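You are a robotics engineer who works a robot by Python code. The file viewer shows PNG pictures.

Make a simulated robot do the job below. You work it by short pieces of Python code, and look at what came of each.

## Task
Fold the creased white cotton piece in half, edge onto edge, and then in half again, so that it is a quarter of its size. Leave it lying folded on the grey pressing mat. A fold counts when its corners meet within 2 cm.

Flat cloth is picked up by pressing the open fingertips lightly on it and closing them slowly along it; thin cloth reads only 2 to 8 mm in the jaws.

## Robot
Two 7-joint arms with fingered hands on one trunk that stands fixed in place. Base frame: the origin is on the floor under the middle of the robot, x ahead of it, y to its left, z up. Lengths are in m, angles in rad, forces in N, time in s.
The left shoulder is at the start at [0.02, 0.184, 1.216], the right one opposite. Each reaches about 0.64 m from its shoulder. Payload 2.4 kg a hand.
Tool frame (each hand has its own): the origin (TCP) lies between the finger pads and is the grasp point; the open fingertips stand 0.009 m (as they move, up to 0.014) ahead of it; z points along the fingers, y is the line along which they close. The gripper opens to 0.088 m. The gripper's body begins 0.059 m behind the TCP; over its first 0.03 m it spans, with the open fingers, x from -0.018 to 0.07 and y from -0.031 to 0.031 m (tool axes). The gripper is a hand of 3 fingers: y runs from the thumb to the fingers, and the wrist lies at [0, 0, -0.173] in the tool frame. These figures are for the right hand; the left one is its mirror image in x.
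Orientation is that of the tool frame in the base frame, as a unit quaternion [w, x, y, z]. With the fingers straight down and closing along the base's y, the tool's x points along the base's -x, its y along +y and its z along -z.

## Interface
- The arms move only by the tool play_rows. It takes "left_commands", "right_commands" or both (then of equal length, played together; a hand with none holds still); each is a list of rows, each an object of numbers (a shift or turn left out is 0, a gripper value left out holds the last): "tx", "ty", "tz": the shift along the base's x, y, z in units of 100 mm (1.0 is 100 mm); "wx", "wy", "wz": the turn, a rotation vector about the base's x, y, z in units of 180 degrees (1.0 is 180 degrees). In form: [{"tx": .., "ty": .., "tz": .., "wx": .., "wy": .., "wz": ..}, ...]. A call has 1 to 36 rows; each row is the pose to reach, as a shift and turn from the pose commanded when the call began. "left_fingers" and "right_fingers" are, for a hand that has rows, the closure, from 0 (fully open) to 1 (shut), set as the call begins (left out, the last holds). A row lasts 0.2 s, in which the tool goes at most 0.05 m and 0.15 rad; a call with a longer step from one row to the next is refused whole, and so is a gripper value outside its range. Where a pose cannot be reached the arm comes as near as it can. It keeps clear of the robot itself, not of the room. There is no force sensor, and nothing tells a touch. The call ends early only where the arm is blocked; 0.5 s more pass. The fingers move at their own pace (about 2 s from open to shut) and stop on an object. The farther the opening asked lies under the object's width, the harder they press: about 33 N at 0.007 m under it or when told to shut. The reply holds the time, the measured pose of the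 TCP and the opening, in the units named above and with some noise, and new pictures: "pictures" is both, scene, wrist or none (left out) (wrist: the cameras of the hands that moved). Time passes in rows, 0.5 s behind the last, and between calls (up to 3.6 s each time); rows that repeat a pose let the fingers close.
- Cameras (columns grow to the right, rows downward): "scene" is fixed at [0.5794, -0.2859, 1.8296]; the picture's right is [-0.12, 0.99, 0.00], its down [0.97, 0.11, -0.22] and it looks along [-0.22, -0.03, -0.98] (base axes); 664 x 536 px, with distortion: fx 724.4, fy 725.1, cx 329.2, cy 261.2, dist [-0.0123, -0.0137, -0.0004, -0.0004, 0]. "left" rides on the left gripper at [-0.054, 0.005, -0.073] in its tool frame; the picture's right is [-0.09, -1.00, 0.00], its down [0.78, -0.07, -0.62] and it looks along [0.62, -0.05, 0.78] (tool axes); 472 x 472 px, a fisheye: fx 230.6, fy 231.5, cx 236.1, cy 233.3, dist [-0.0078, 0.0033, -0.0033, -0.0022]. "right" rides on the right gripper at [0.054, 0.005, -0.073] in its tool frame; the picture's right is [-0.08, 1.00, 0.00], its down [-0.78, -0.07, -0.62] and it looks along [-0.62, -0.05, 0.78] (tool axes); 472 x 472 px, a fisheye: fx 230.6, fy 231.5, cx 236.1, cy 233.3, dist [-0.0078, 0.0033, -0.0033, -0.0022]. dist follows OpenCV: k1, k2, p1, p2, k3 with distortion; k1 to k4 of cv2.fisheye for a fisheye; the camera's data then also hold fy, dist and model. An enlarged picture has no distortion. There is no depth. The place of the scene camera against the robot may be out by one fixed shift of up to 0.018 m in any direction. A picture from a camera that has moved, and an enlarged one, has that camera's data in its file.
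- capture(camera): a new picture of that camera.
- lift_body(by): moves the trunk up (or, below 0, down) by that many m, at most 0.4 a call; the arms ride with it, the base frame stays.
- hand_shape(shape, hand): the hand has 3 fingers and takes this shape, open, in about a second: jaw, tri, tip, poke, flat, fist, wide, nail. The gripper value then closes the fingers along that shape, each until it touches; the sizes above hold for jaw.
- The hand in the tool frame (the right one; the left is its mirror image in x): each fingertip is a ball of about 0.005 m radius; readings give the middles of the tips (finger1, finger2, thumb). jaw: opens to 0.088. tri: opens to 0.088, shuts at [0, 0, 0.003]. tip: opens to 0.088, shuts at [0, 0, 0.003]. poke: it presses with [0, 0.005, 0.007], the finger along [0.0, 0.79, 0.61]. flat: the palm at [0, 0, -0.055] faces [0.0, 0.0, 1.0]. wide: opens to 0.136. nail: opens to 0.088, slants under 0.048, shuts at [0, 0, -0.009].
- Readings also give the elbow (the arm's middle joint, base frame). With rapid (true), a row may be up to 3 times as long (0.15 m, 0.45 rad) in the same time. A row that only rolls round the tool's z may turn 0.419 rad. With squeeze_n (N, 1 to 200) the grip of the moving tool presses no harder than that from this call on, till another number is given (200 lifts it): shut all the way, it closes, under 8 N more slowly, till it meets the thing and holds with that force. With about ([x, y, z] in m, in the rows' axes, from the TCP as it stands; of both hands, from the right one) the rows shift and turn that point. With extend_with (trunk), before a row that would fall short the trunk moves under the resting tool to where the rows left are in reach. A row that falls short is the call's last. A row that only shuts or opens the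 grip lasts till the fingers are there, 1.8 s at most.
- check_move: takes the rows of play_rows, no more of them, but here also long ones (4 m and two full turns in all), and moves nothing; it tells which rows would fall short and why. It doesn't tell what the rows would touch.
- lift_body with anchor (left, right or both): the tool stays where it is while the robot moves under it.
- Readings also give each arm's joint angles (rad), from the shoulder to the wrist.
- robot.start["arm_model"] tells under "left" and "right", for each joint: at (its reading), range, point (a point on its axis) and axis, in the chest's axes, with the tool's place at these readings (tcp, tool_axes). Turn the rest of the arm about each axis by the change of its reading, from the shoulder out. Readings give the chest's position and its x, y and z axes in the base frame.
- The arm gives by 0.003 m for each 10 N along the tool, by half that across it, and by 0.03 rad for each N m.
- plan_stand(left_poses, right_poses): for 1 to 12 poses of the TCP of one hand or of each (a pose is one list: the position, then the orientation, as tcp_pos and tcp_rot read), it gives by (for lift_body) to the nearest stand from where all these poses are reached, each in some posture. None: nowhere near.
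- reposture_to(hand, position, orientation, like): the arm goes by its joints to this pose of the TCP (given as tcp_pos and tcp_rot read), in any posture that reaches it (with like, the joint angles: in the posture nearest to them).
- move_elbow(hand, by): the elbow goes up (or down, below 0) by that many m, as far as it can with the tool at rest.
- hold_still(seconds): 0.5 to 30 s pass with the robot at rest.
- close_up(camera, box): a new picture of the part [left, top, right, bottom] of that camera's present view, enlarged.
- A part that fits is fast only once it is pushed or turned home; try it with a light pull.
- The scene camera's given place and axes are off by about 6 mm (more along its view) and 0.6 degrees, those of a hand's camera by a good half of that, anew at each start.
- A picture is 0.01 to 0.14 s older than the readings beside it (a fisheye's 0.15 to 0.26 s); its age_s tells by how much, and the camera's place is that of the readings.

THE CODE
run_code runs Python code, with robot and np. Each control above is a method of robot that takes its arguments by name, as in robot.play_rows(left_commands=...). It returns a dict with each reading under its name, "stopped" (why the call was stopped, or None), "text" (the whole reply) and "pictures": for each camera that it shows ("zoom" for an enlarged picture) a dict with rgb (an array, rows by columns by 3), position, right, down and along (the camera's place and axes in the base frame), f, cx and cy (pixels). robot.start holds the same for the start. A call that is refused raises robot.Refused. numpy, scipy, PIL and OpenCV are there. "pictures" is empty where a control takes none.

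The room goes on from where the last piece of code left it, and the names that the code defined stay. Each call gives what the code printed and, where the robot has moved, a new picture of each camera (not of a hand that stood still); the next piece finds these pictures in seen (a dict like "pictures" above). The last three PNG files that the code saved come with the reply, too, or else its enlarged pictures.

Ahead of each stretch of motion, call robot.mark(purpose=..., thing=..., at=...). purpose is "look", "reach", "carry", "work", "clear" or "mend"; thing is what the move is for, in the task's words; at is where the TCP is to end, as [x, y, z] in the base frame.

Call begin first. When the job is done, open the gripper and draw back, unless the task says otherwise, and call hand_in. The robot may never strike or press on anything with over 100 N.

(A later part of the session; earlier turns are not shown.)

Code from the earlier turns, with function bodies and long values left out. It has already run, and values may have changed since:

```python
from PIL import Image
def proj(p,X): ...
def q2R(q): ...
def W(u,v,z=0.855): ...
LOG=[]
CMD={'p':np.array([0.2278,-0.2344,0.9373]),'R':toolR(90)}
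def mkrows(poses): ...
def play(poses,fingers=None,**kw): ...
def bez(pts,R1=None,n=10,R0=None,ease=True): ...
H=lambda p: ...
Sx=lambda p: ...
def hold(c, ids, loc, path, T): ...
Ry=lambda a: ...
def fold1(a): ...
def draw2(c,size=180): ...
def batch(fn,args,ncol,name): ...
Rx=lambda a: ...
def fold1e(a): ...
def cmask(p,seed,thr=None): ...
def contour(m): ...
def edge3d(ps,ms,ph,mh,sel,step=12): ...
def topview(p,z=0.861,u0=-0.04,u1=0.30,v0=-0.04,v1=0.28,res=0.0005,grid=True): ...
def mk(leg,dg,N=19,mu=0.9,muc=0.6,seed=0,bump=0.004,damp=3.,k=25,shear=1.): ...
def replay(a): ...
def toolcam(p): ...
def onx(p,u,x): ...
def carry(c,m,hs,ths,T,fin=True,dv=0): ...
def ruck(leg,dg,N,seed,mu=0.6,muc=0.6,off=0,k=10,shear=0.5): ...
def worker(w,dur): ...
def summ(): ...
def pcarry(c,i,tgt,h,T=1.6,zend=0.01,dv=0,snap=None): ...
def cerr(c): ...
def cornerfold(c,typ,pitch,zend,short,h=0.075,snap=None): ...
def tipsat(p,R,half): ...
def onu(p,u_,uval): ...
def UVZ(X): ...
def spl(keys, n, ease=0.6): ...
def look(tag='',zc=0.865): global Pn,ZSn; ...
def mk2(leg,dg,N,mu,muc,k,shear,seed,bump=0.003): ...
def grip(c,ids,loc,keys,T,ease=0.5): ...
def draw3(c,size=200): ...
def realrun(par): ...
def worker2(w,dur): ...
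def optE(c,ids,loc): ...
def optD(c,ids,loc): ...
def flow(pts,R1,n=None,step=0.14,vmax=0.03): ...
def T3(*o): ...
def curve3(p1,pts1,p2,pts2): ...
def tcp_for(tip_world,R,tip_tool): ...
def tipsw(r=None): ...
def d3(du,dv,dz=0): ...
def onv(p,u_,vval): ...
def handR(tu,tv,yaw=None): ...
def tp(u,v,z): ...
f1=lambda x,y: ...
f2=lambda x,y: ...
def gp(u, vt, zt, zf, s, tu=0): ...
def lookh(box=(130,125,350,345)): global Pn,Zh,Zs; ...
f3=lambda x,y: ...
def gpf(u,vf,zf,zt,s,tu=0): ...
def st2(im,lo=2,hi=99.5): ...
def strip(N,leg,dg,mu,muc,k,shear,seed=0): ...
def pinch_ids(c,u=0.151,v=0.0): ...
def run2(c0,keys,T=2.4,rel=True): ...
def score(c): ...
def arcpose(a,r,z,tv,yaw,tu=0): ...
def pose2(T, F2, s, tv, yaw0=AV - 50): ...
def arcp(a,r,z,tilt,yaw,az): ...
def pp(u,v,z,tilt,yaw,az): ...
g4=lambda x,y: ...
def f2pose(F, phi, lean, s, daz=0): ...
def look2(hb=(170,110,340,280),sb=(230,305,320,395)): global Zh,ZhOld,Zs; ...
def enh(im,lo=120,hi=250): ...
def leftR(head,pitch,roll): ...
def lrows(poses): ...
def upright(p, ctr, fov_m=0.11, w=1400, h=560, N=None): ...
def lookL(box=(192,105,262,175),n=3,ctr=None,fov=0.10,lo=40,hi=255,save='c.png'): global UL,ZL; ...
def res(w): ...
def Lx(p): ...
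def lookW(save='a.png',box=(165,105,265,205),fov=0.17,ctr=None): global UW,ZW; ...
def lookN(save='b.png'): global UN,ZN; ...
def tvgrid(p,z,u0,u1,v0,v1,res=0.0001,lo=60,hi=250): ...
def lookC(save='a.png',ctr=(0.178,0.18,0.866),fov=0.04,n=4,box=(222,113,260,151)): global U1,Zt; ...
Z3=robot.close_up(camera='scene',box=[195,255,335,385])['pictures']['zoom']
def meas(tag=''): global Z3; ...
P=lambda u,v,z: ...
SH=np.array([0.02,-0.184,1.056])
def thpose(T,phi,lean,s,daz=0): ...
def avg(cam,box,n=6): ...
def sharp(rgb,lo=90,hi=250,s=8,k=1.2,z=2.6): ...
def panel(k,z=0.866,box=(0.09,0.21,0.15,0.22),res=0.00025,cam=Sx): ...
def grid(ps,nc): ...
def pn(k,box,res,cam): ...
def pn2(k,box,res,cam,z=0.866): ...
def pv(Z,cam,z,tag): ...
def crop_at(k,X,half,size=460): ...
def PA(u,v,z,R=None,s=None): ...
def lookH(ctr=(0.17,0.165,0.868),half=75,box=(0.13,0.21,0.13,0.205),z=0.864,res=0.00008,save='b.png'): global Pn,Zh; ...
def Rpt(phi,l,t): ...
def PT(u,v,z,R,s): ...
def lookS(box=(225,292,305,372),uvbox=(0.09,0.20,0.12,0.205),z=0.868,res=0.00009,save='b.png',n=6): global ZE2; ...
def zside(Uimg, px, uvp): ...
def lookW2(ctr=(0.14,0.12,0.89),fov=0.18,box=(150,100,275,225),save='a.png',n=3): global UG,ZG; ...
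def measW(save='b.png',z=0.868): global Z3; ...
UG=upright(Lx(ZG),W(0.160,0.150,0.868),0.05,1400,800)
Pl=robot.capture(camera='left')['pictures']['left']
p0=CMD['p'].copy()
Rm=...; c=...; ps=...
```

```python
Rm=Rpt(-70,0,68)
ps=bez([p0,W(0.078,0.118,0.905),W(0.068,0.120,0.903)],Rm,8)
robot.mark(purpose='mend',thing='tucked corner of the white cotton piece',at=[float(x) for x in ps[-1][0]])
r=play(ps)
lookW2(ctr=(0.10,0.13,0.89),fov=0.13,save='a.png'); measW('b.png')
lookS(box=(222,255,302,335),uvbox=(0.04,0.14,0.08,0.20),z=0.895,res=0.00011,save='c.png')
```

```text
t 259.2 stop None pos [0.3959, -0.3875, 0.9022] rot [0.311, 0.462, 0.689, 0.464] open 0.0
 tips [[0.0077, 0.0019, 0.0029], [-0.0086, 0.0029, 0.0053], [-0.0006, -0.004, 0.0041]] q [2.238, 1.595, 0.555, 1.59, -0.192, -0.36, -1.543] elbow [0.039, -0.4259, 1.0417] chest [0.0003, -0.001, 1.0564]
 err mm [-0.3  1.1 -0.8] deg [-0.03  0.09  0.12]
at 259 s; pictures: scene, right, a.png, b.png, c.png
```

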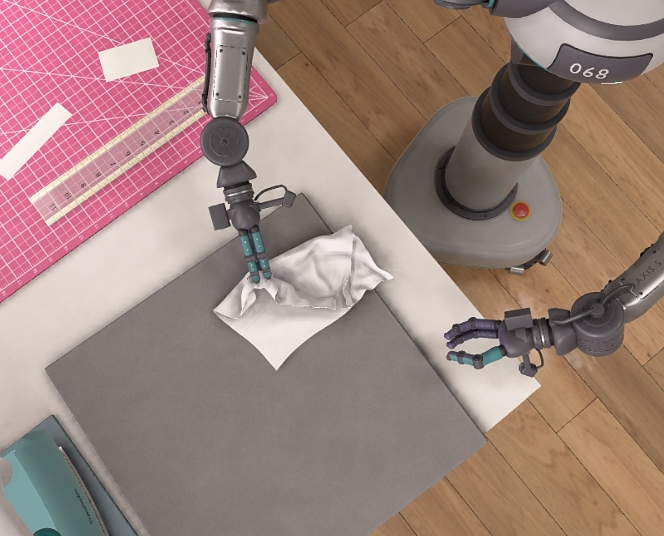

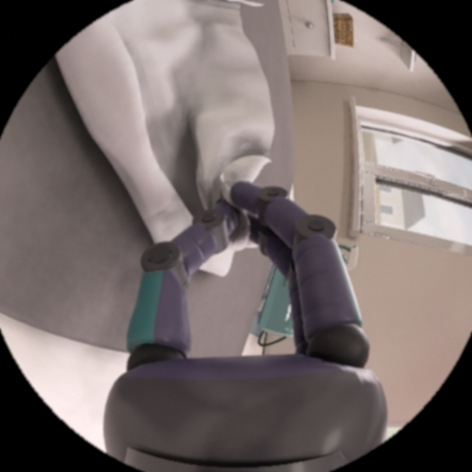

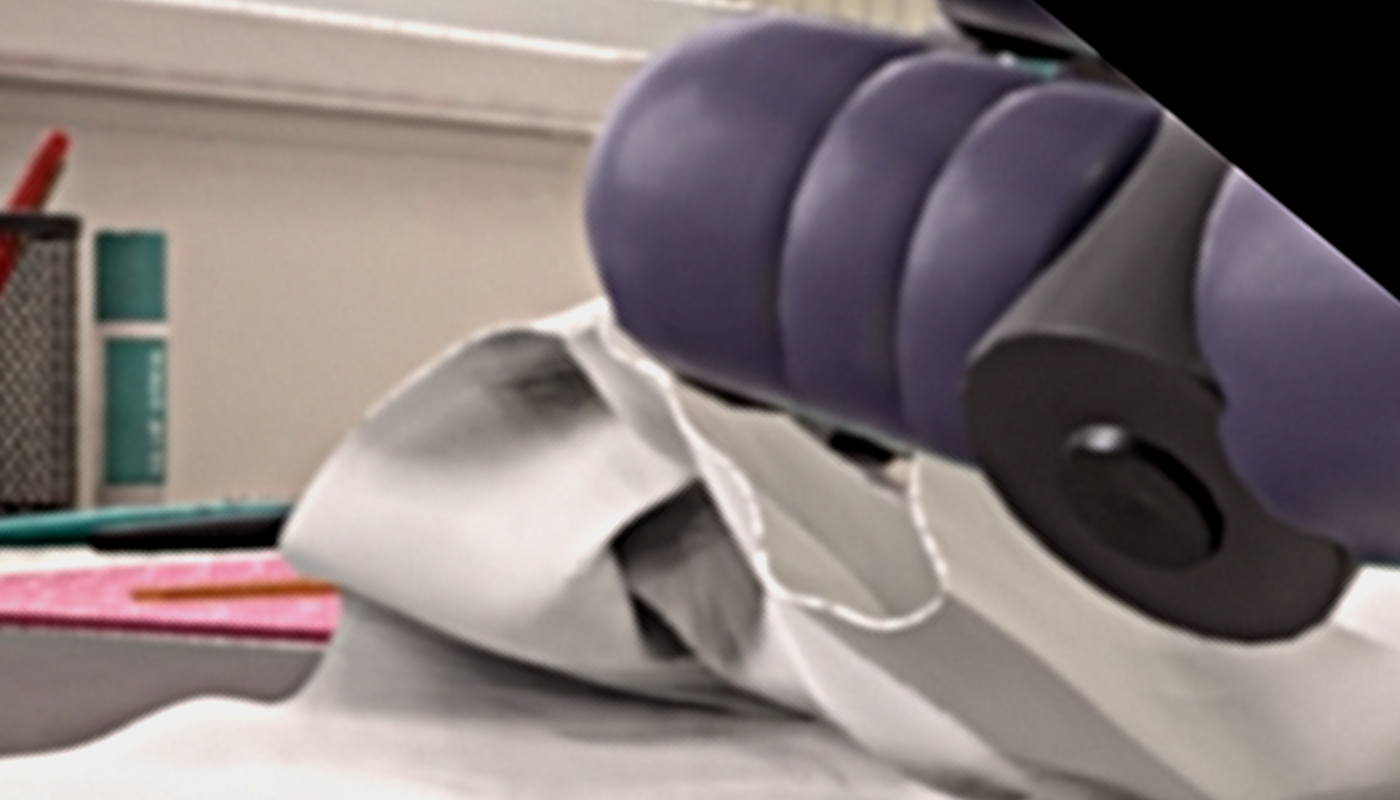

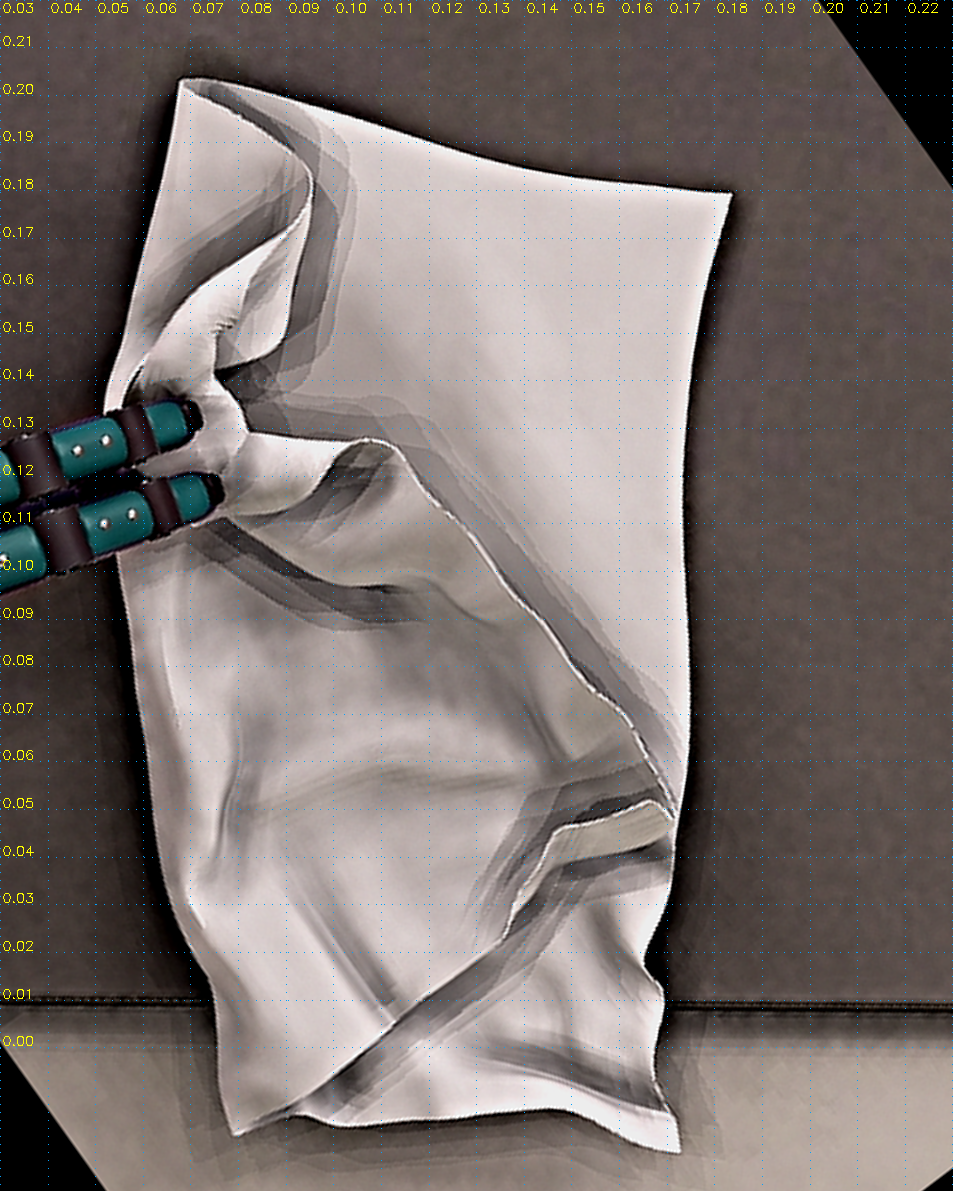

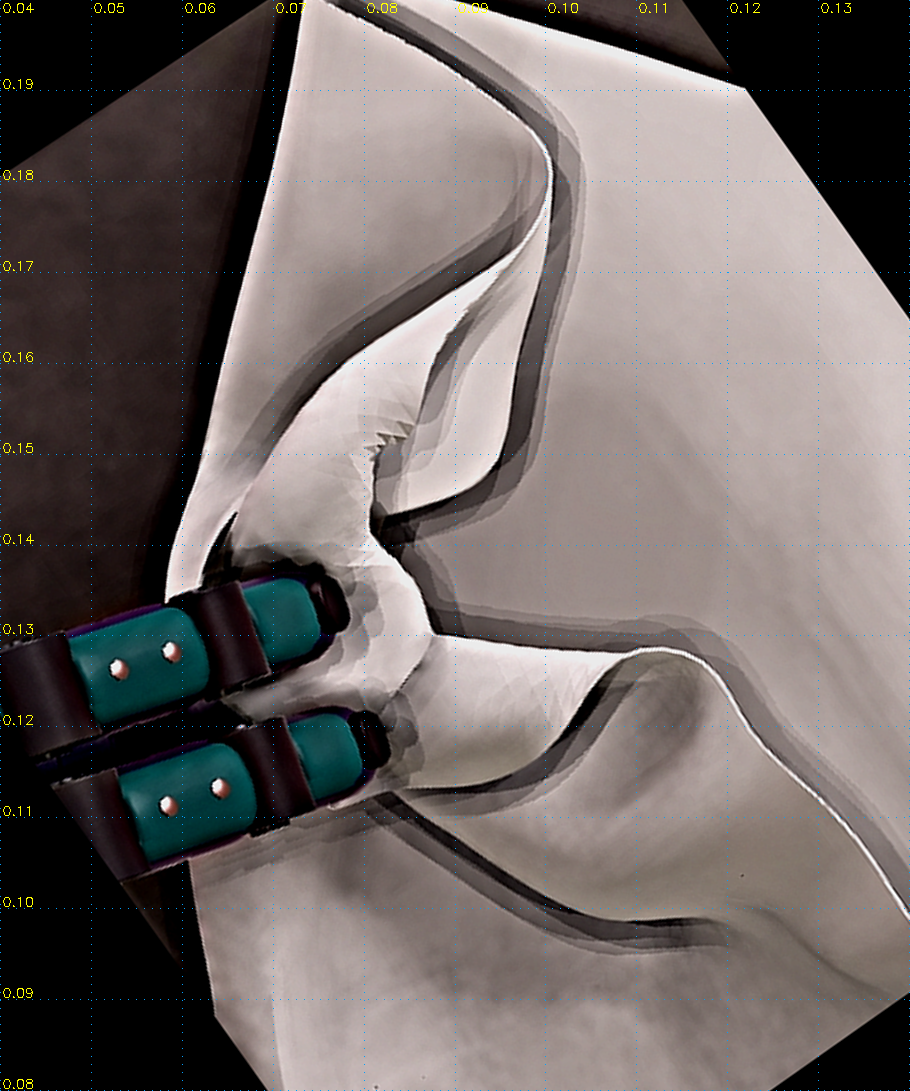

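```python
Pl=robot.capture(camera='left')['pictures']['left']
im=Image.fromarray(Pl['rgb']).resize((944,944),Image.BICUBIC)
from PIL import ImageDraw
d=ImageDraw.Draw(im)
for q in [(0.08,0.13,0.90),(0.17,0.17,0.866),(0.17,0.0,0.866)]:
    c=proj(Lx(Pl),W(*q))[0]*2;d.ellipse([c[0]-4,c[1]-4,c[0]+4,c[1]+4],outline='red')
im.save('a.png')
Z=avg('right',[170,120,310,290],4);Image.fromarray(sharp(Z['rgb'],20,240,8,0.8,1)).resize((930,1130),Image.BICUBIC).save('c.png')
```

```text
at 259 s; pictures: a.png, c.png
```

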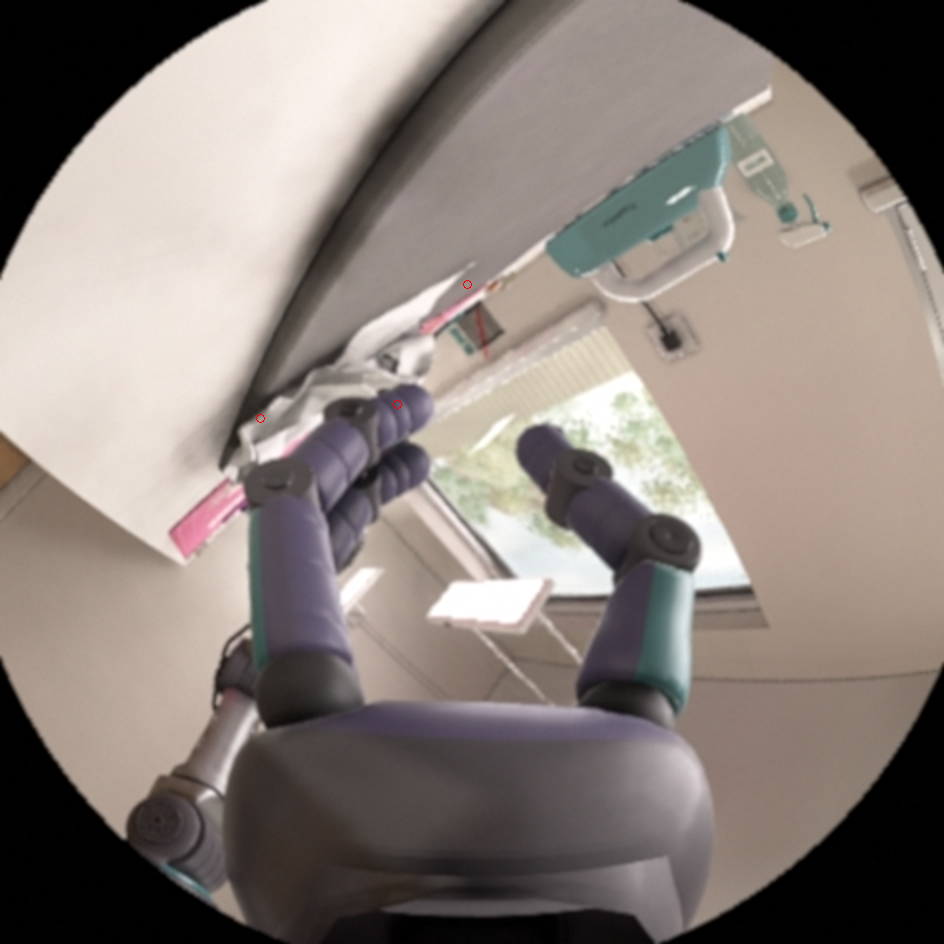

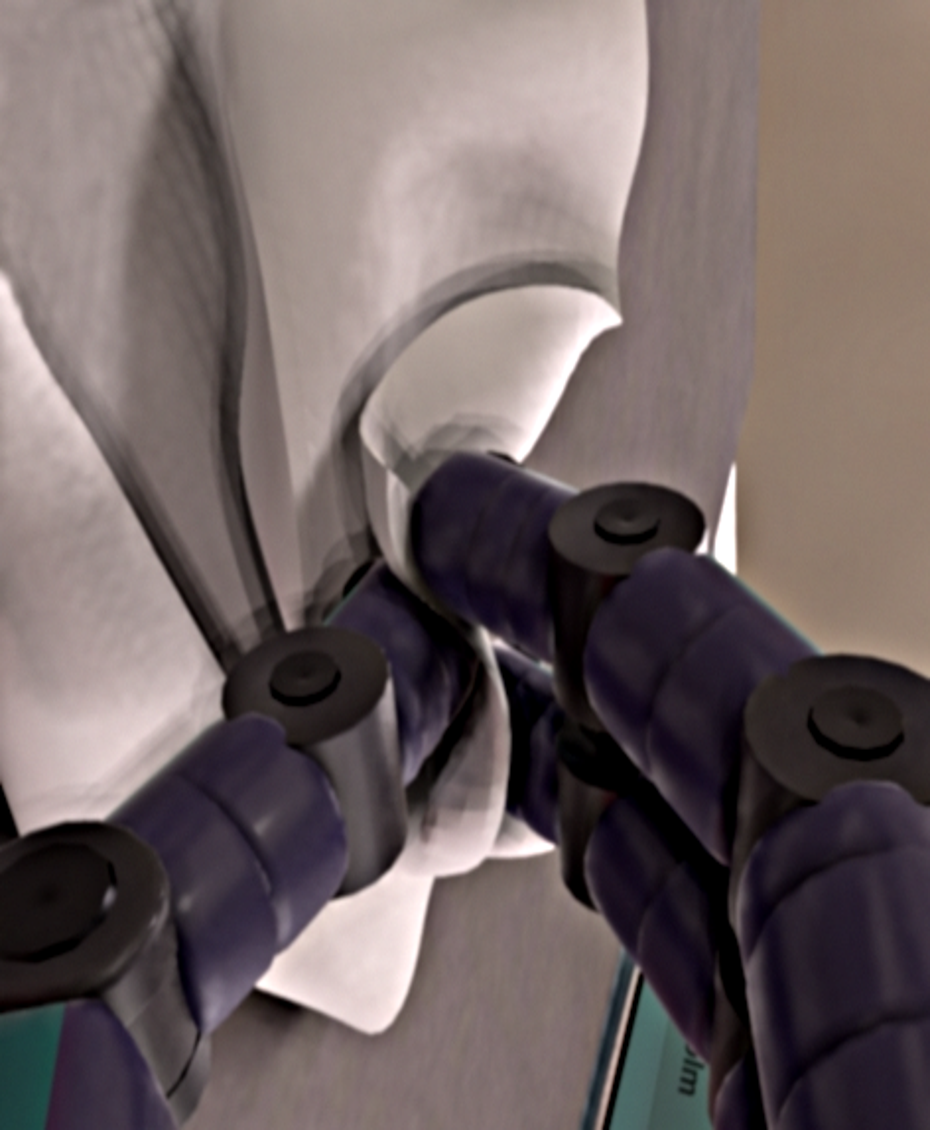

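```python
p0=CMD['p'].copy();R0=CMD['R']
ps=[(p0,R0)]*2+bez([p0,p0-0.022*R0[:,2]+np.array([0,0,0.002])],R0,4)
robot.mark(purpose='mend',thing='tucked corner of the white cotton piece',at=[float(x) for x in ps[-1][0]])
r=play(ps,0.78,left_commands=[dict(tx=0.0)]*len(ps),left_fingers=0.0)
Pl=robot.capture(camera='left')['pictures']['left']
c=proj(Lx(Pl),W(0.09,0.135,0.89))[0];print(c)
lookC('a.png',ctr=(0.09,0.135,0.89),fov=0.09,n=5,box=(int(c[0]-34),int(c[1]-34),int(c[0]+34),int(c[1]+34)))
lookS(box=(222,255,302,335),uvbox=(0.04,0.14,0.08,0.20),z=0.895,res=0.00011,save='b.png')
Z=avg('right',[150,90,330,290],4);Image.fromarray(sharp(Z['rgb'],20,240,8,0.8,1)).resize((990,1100),Image.BICUBIC).save('c.png')
```

```text
t 262.1 stop None pos [0.378, -0.3976, 0.9136] rot [0.311, 0.462, 0.689, 0.464] open 0.0216
 tips [[0.008, 0.0148, 0.0027], [-0.008, 0.0148, 0.0035], [-0.0001, -0.0158, 0.0016]] q [2.164, 1.721, 0.749, 1.637, -0.538, -0.436, -1.267] elbow [0.0162, -0.421, 1.0308] chest [0.0002, -0.001, 1.0564]
 err mm [ 0.7 -1.3  0.4] deg [-0.03  0.09  0.12]
[199.71300557 192.53354967]
at 262 s; pictures: scene, right, left, a.png, b.png, c.png
```

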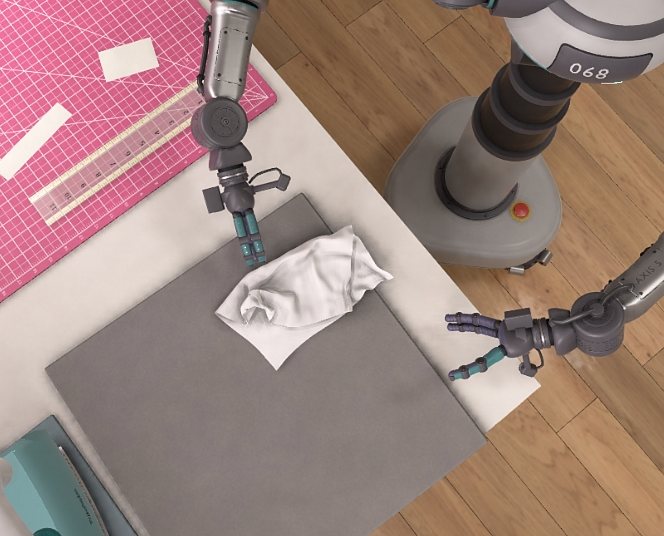

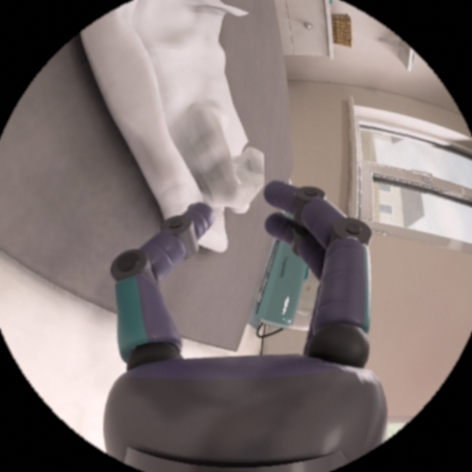

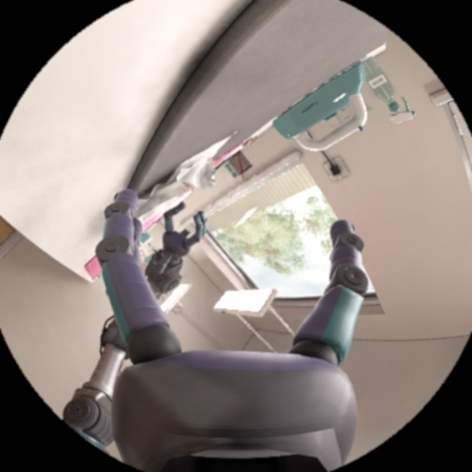

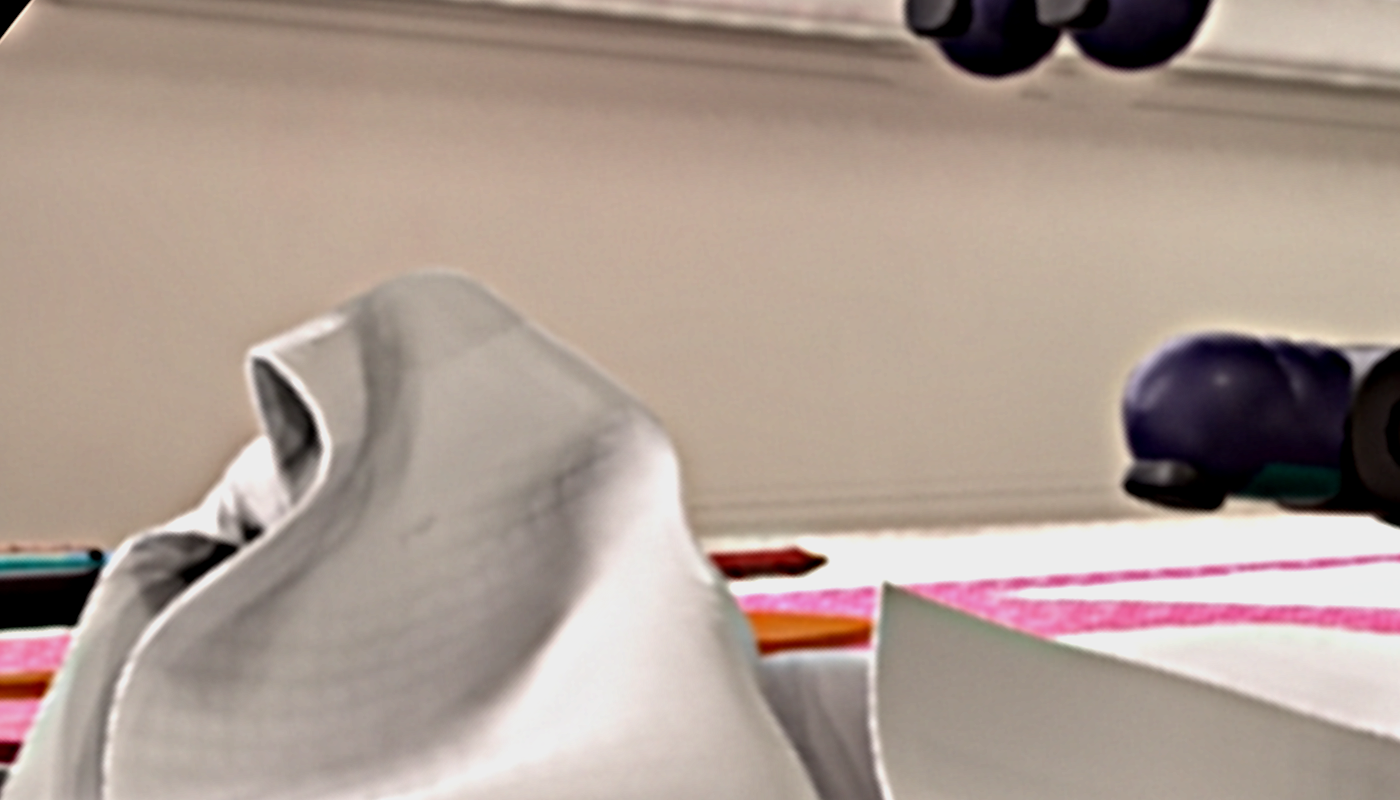

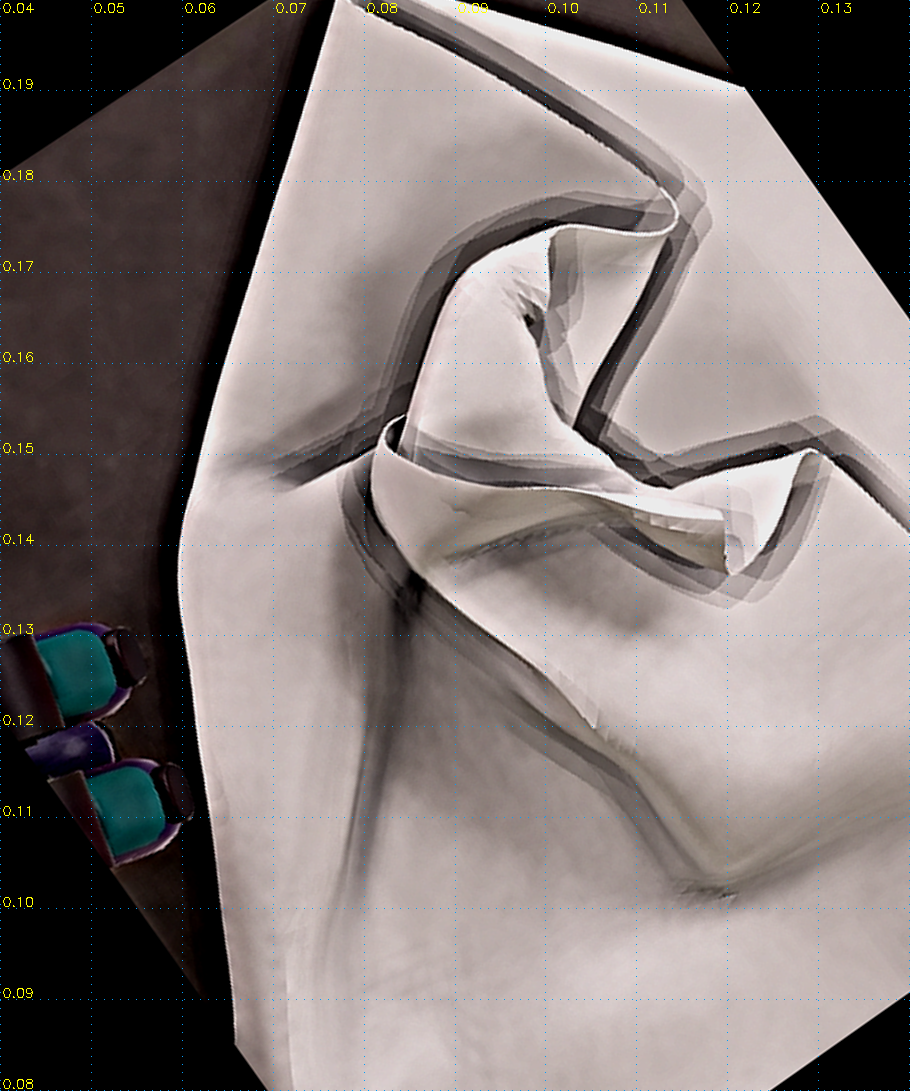

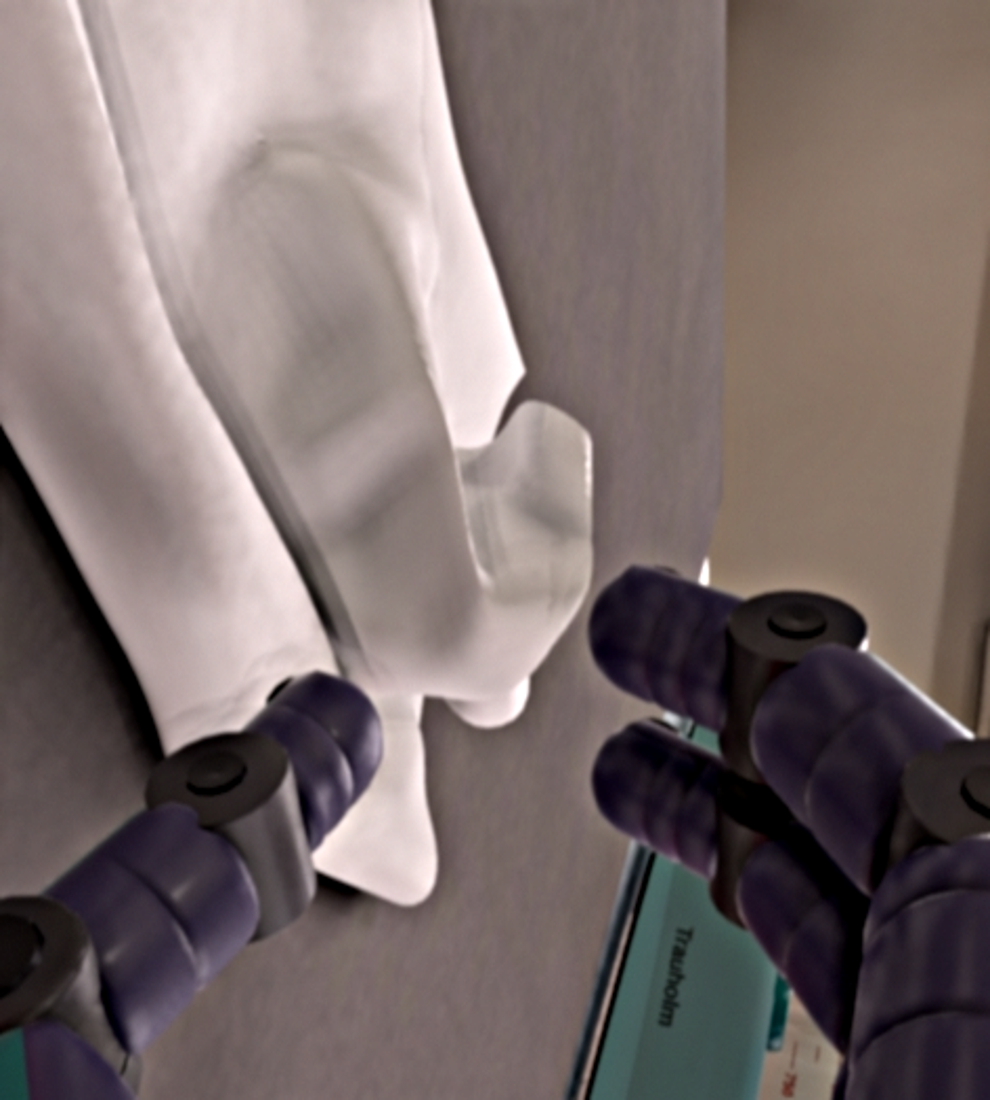

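```python
lookS(box=(235,280,285,330),uvbox=(0.075,0.14,0.125,0.19),z=0.888,res=0.00006,save='b.png',n=10)
c=proj(Lx(Pl),W(0.115,0.15,0.885))[0];print(c)
lookC('a.png',ctr=(0.115,0.15,0.884),fov=0.06,n=8,box=(int(c[0]-24),int(c[1]-24),int(c[0]+24),int(c[1]+24)))
measW('c.png')
```

```text
[212.20257628 177.75490123]
at 262 s; pictures: b.png, a.png, c.png
```

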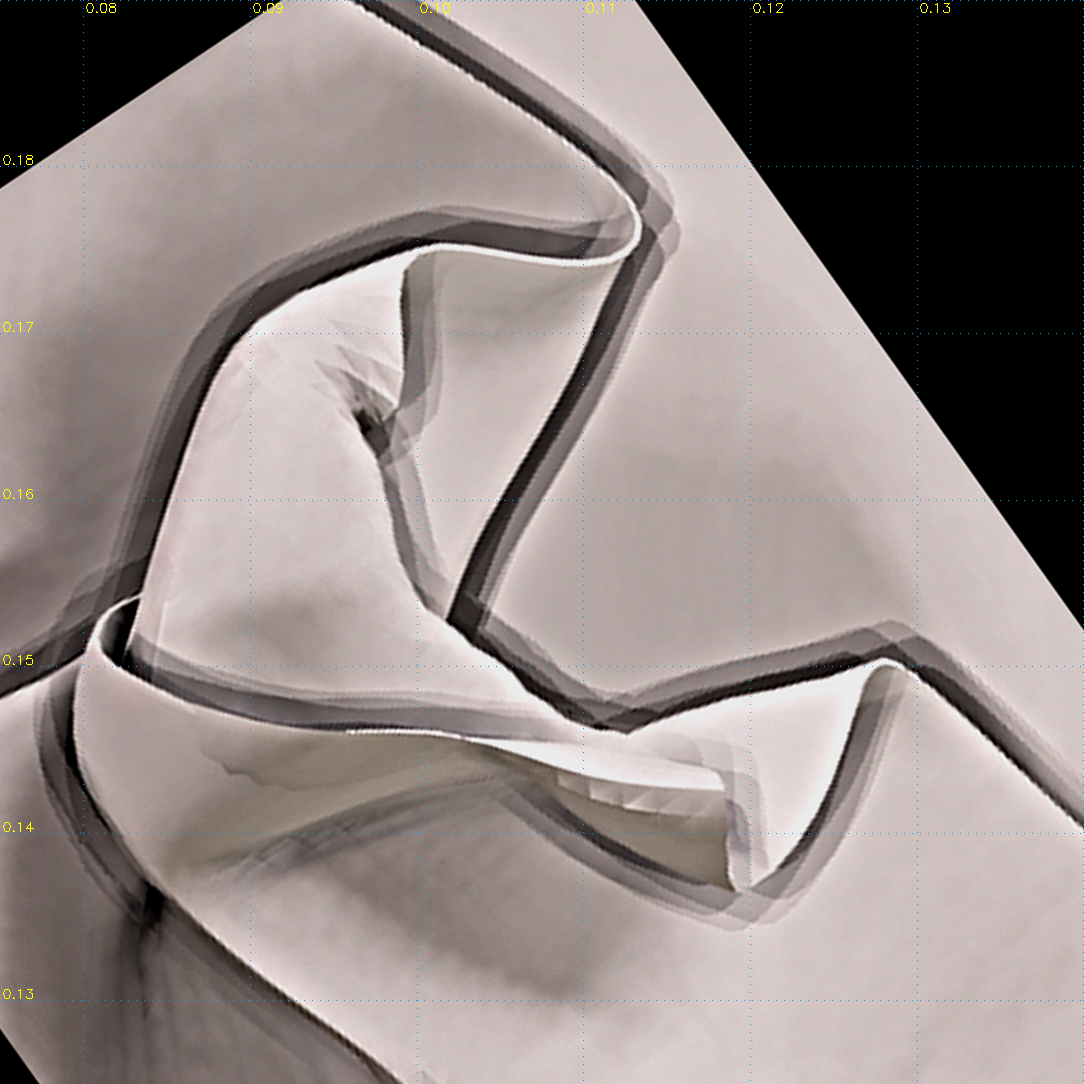

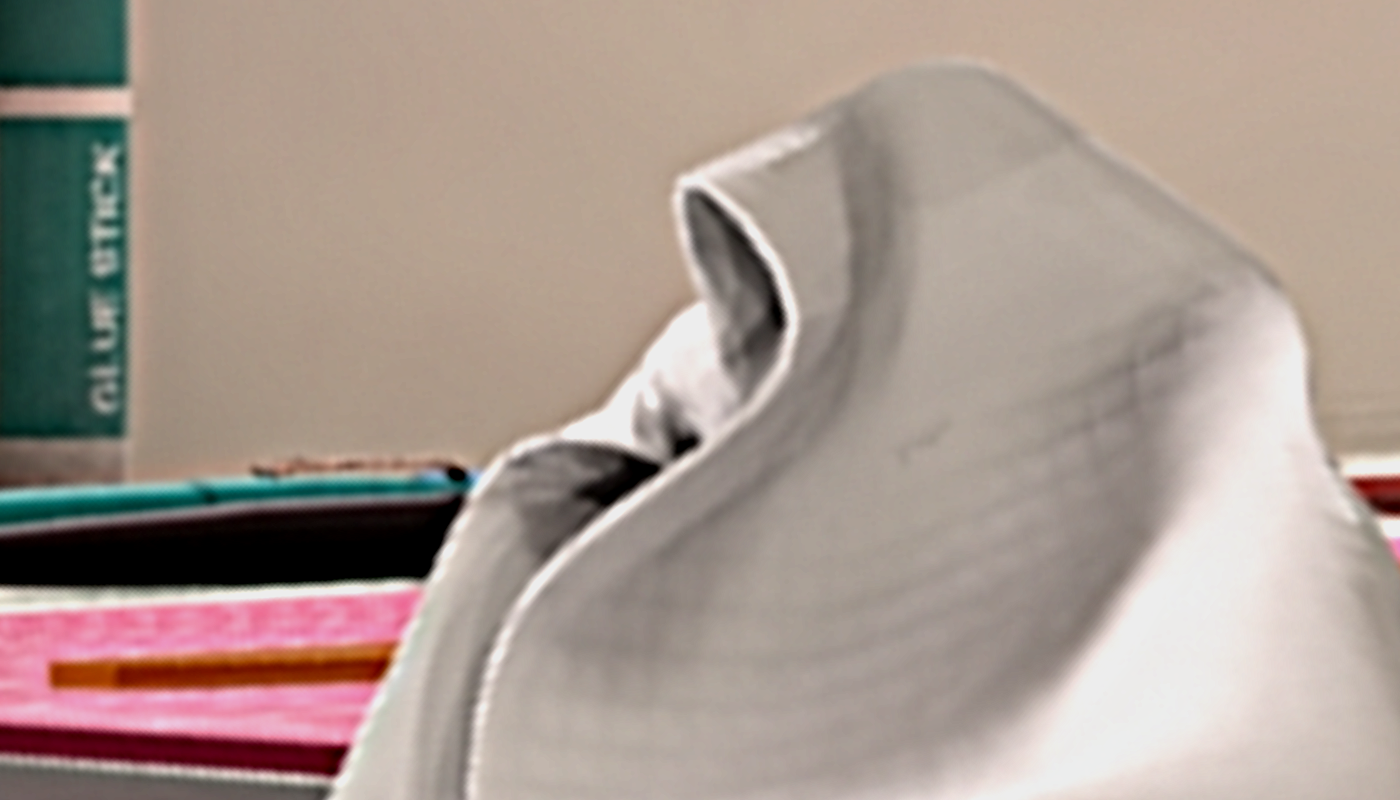

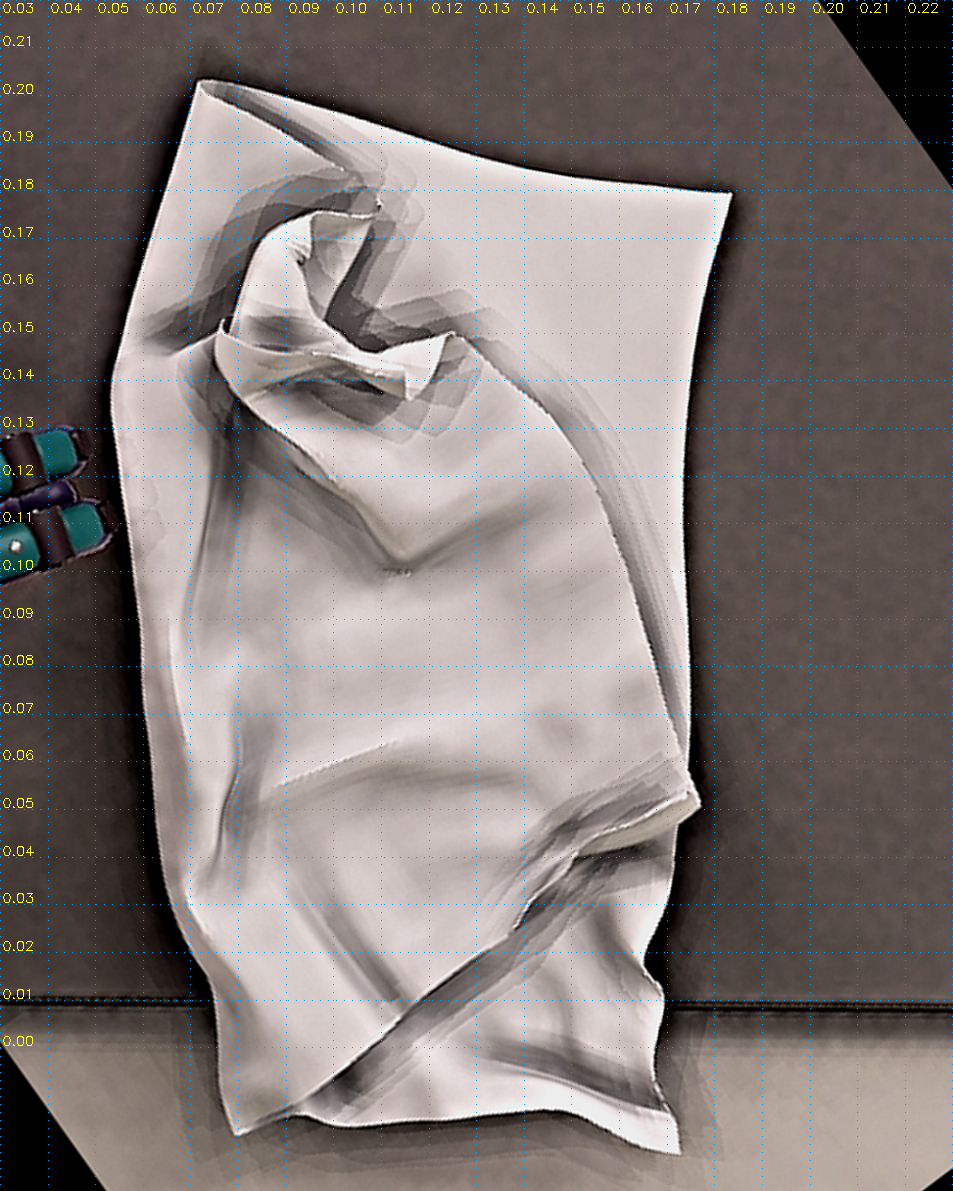

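```python
lookW2(ctr=(0.15,0.10,0.875),fov=0.15,box=(135,120,255,240),save='a.png',n=5)
im=Image.open('a.png');d=ImageDraw.Draw(im)
cs=Sx(Z3)['position']
for (u,v) in [(0.125,0.149),(0.137,0.141),(0.146,0.132),(0.153,0.122),(0.158,0.110),(0.163,0.092),(0.168,0.072)]:
    P=W(u,v,0.868);dv=(cs-P)/(cs-P)[2]
    for z in [0.862,0.867,0.872,0.877,0.882]:
        c=proj(UG,P+dv*(z-0.868))[0];d.ellipse([c[0]-3,c[1]-3,c[0]+3,c[1]+3],fill='red' if z!=0.872 else 'blue')
    d.text((c[0]-10,c[1]-20),'%.3f'%v,fill='yellow')
im.save('a.png')
r=LOG[-1];print({k:r[k] for k in r if k.startswith('left')})
```

```text
{'left_tcp_pos': [0.4672, -0.1345, 0.92], 'left_tcp_rot': [-0.159, -0.397, 0.7, -0.572], 'left_opening': 0.0858, 'left_shape': 'jaw', 'left_fingertips': [[-0.0075, 0.0484, 0.0032], [0.0084, 0.0493, 0.003], [0.0007, -0.05, 0.0016]], 'left_joint angles': [1.269, 0.014, 1.806, 0.81, 2.299, 0.6, -0.414], 'left_elbow': [0.2478, 0.1608, 0.9903], "left joints allow a turn about the tool's z of": [2.618, -3.665]}
at 262 s; pictures: a.png
```

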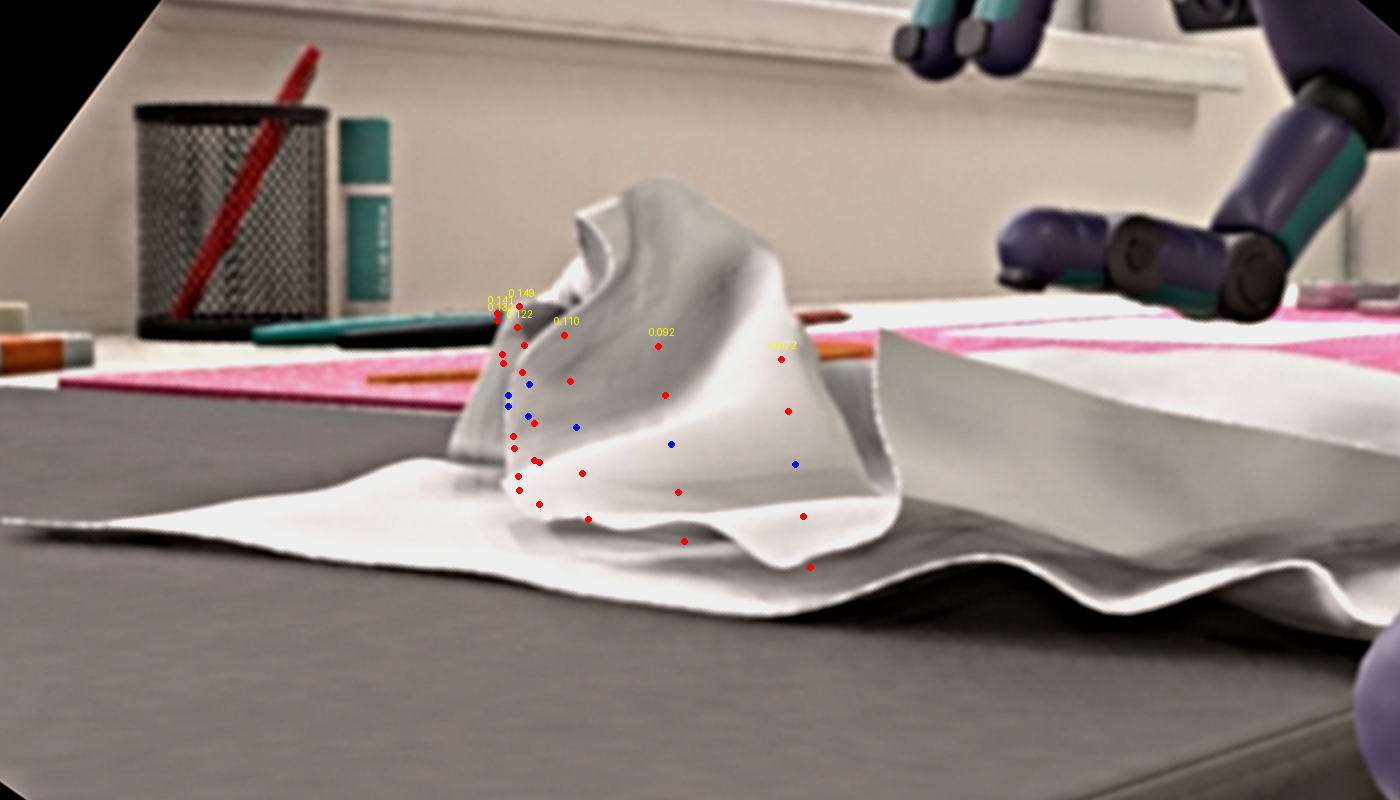

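```python
Zr=avg('right',[220,140,280,230],4)
Image.fromarray(grid(sharp(Zr['rgb'],60,240,8,0.8,1)) if False else sharp(Zr['rgb'],60,240,8,0.8,1)).save('c.png')
print(Zr['rgb'].shape)
Ps=W(0.1185,0.1435,0.888);cs=Sx(Z3)['position'];dv=(cs-Ps)/(cs-Ps)[2]
Pt=W(0.088,0.147,0.888);dv2=(cs-Pt)/(cs-Pt)[2]
im=Image.open('c.png');d=ImageDraw.Draw(im)
for P,dd in[(Ps,dv),(Pt,dv2)]:
  for z in [0.885,0.89,0.895,0.90,0.905]:
    X=P+dd*(z-0.888);c=proj(H(Zr),X)[0];d.ellipse([c[0]-2,c[1]-2,c[0]+2,c[1]+2],fill='red' if z!=0.895 else 'blue')
    print(UVZ(X).round(4))
im.resize((im.width*2,im.height*2)).save('c.png')
RL=q2R(r['left_tcp_rot']);print(UVZ(np.array(r['left_tcp_pos'])+np.array(r['left_fingertips'])@RL.T).round(3), UVZ(np.array(r['left_tcp_pos'])-0.173*RL[:,2]).round(3))
print(r.keys());print(r["right joints allow a turn about the tool's z of"])
```

```text
(472, 472, 3)
[[0.118  0.1434 0.885 ]]
[[0.1188 0.1435 0.89  ]]
[[0.1197 0.1436 0.895 ]]
[[0.1205 0.1437 0.9   ]]
[[0.1213 0.1438 0.905 ]]
[[0.0874 0.147  0.885 ]]
[[0.0884 0.147  0.89  ]]
[[0.0894 0.1471 0.895 ]]
[[0.0904 0.1472 0.9   ]]
[[0.0914 0.1473 0.905 ]]
[[ 0.27  -0.042  0.881]
 [ 0.258 -0.045  0.892]
 [ 0.316  0.007  0.954]] [[ 0.369 -0.166  0.971]]
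dict_keys(['stopped', 'text', 'time_s', 'left_tcp_pos', 'left_tcp_rot', 'left_opening', 'left_shape', 'left_fingertips', 'left_joint angles', 'left_elbow', 'right_tcp_pos', 'right_tcp_rot', 'right_opening', 'right_shape', 'right_fingertips', 'right_joint angles', 'right_elbow', "left joints allow a turn about the tool's z of", "right joints allow a turn about the tool's z of", 'trunk travel left (down, up)', 'chest position', 'chest axes', 'pictures'])
[4.538, -2.094]
at 262 s; pictures: c.png
```

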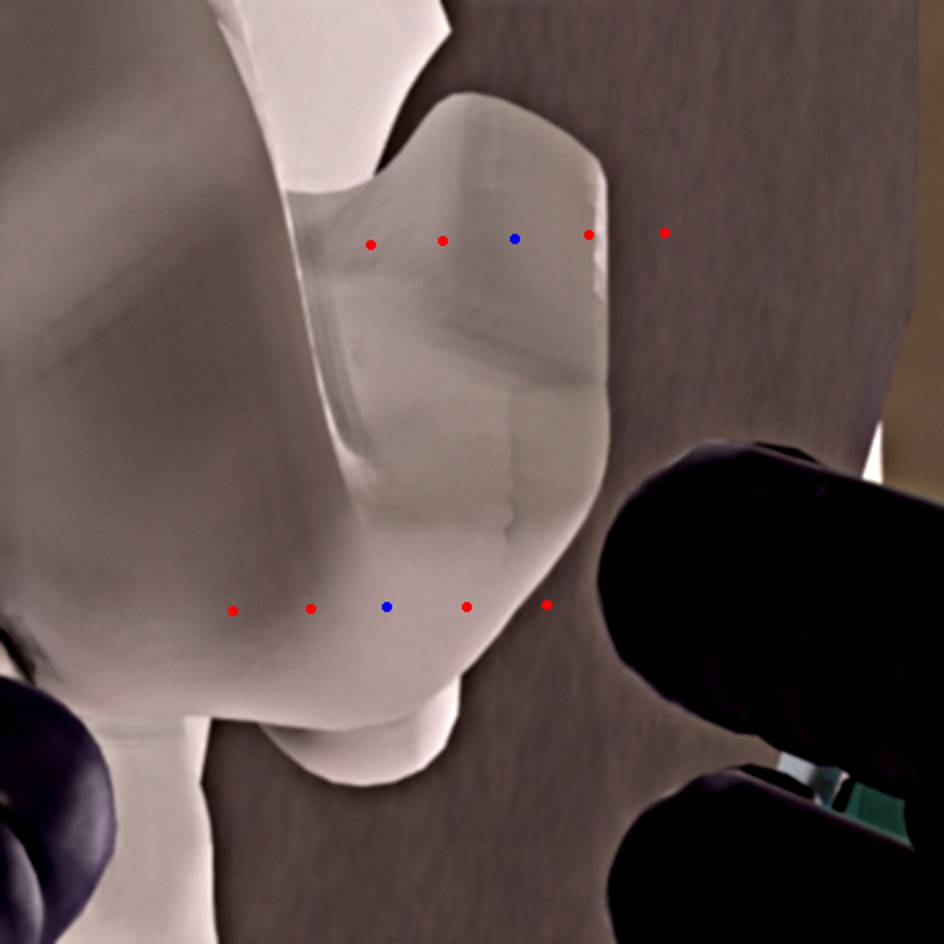

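```python
def wr(ps): return max(np.linalg.norm(p-0.173*R[:,2]-SH) for p,R in ps)
def go(ps,fingers=None,purpose='mend',thing='tucked corner of the white cotton piece',**kw):
    c=robot.check_move(right_commands=mkrows(ps))
    print('wrist max %.3f'%wr(ps),c['text'].split('\n')[0][:200])
    if 'every row is in reach' not in c['text']:
        print(c['text'][:900]);return None
    robot.mark(purpose=purpose,thing=thing,at=[float(x) for x in ps[-1][0]])
    r=play(ps,fingers,**kw);print(' tips uvz',UVZ(tipsw()).round(4).tolist());return r
Rh=Rpt(-5,4,12)
p0=CMD['p'].copy()
ps=bez([p0,W(0.05,0.115,0.945),W(0.100,0.141,0.945),W(0.103,0.1425,0.918)],Rh,14)
ps+=bez([ps[-1][0],W(0.103,0.1425,0.898)],Rh,3,R0=Rh)
print([round(float(tipsat(p,R,0.0155)[:,2].min()),3) for p,R in ps])
r=go(ps)
if r:
    lookW2(ctr=(0.11,0.14,0.89),fov=0.10,box=(165,140,255,230),save='a.png'); lookH(ctr=(0.105,0.145,0.897),half=80,box=(0.07,0.14,0.11,0.18),z=0.897,res=0.00008,save='b.png')
```

```text
[0.902, 0.907, 0.912, 0.916, 0.921, 0.924, 0.925, 0.926, 0.925, 0.924, 0.921, 0.918, 0.915, 0.912, 0.906, 0.898, 0.892]
wrist max 0.425 every row is in reach
t 265.8 stop None pos [0.4358, -0.383, 0.8975] rot [0.082, 0.909, 0.403, 0.076] open 0.0216
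 tips [[0.008, 0.0148, 0.0027], [-0.008, 0.0148, 0.0035], [-0.0001, -0.0158, 0.0016]] q [1.772, 0.942, 1.248, 1.072, -1.504, -1.293, 0.857] elbow [0.1797, -0.3581, 1.0787] chest [0.0003, -0.001, 1.0561]
 err mm [-1.4 -1.2 -0.5] deg [ 0.07 -0.24  0.21]
 tips uvz [[0.1106, 0.1566, 0.8986], [0.0948, 0.1584, 0.8966], [0.0998, 0.1274, 0.8926]]
at 266 s; pictures: scene, right, a.png, b.png
```

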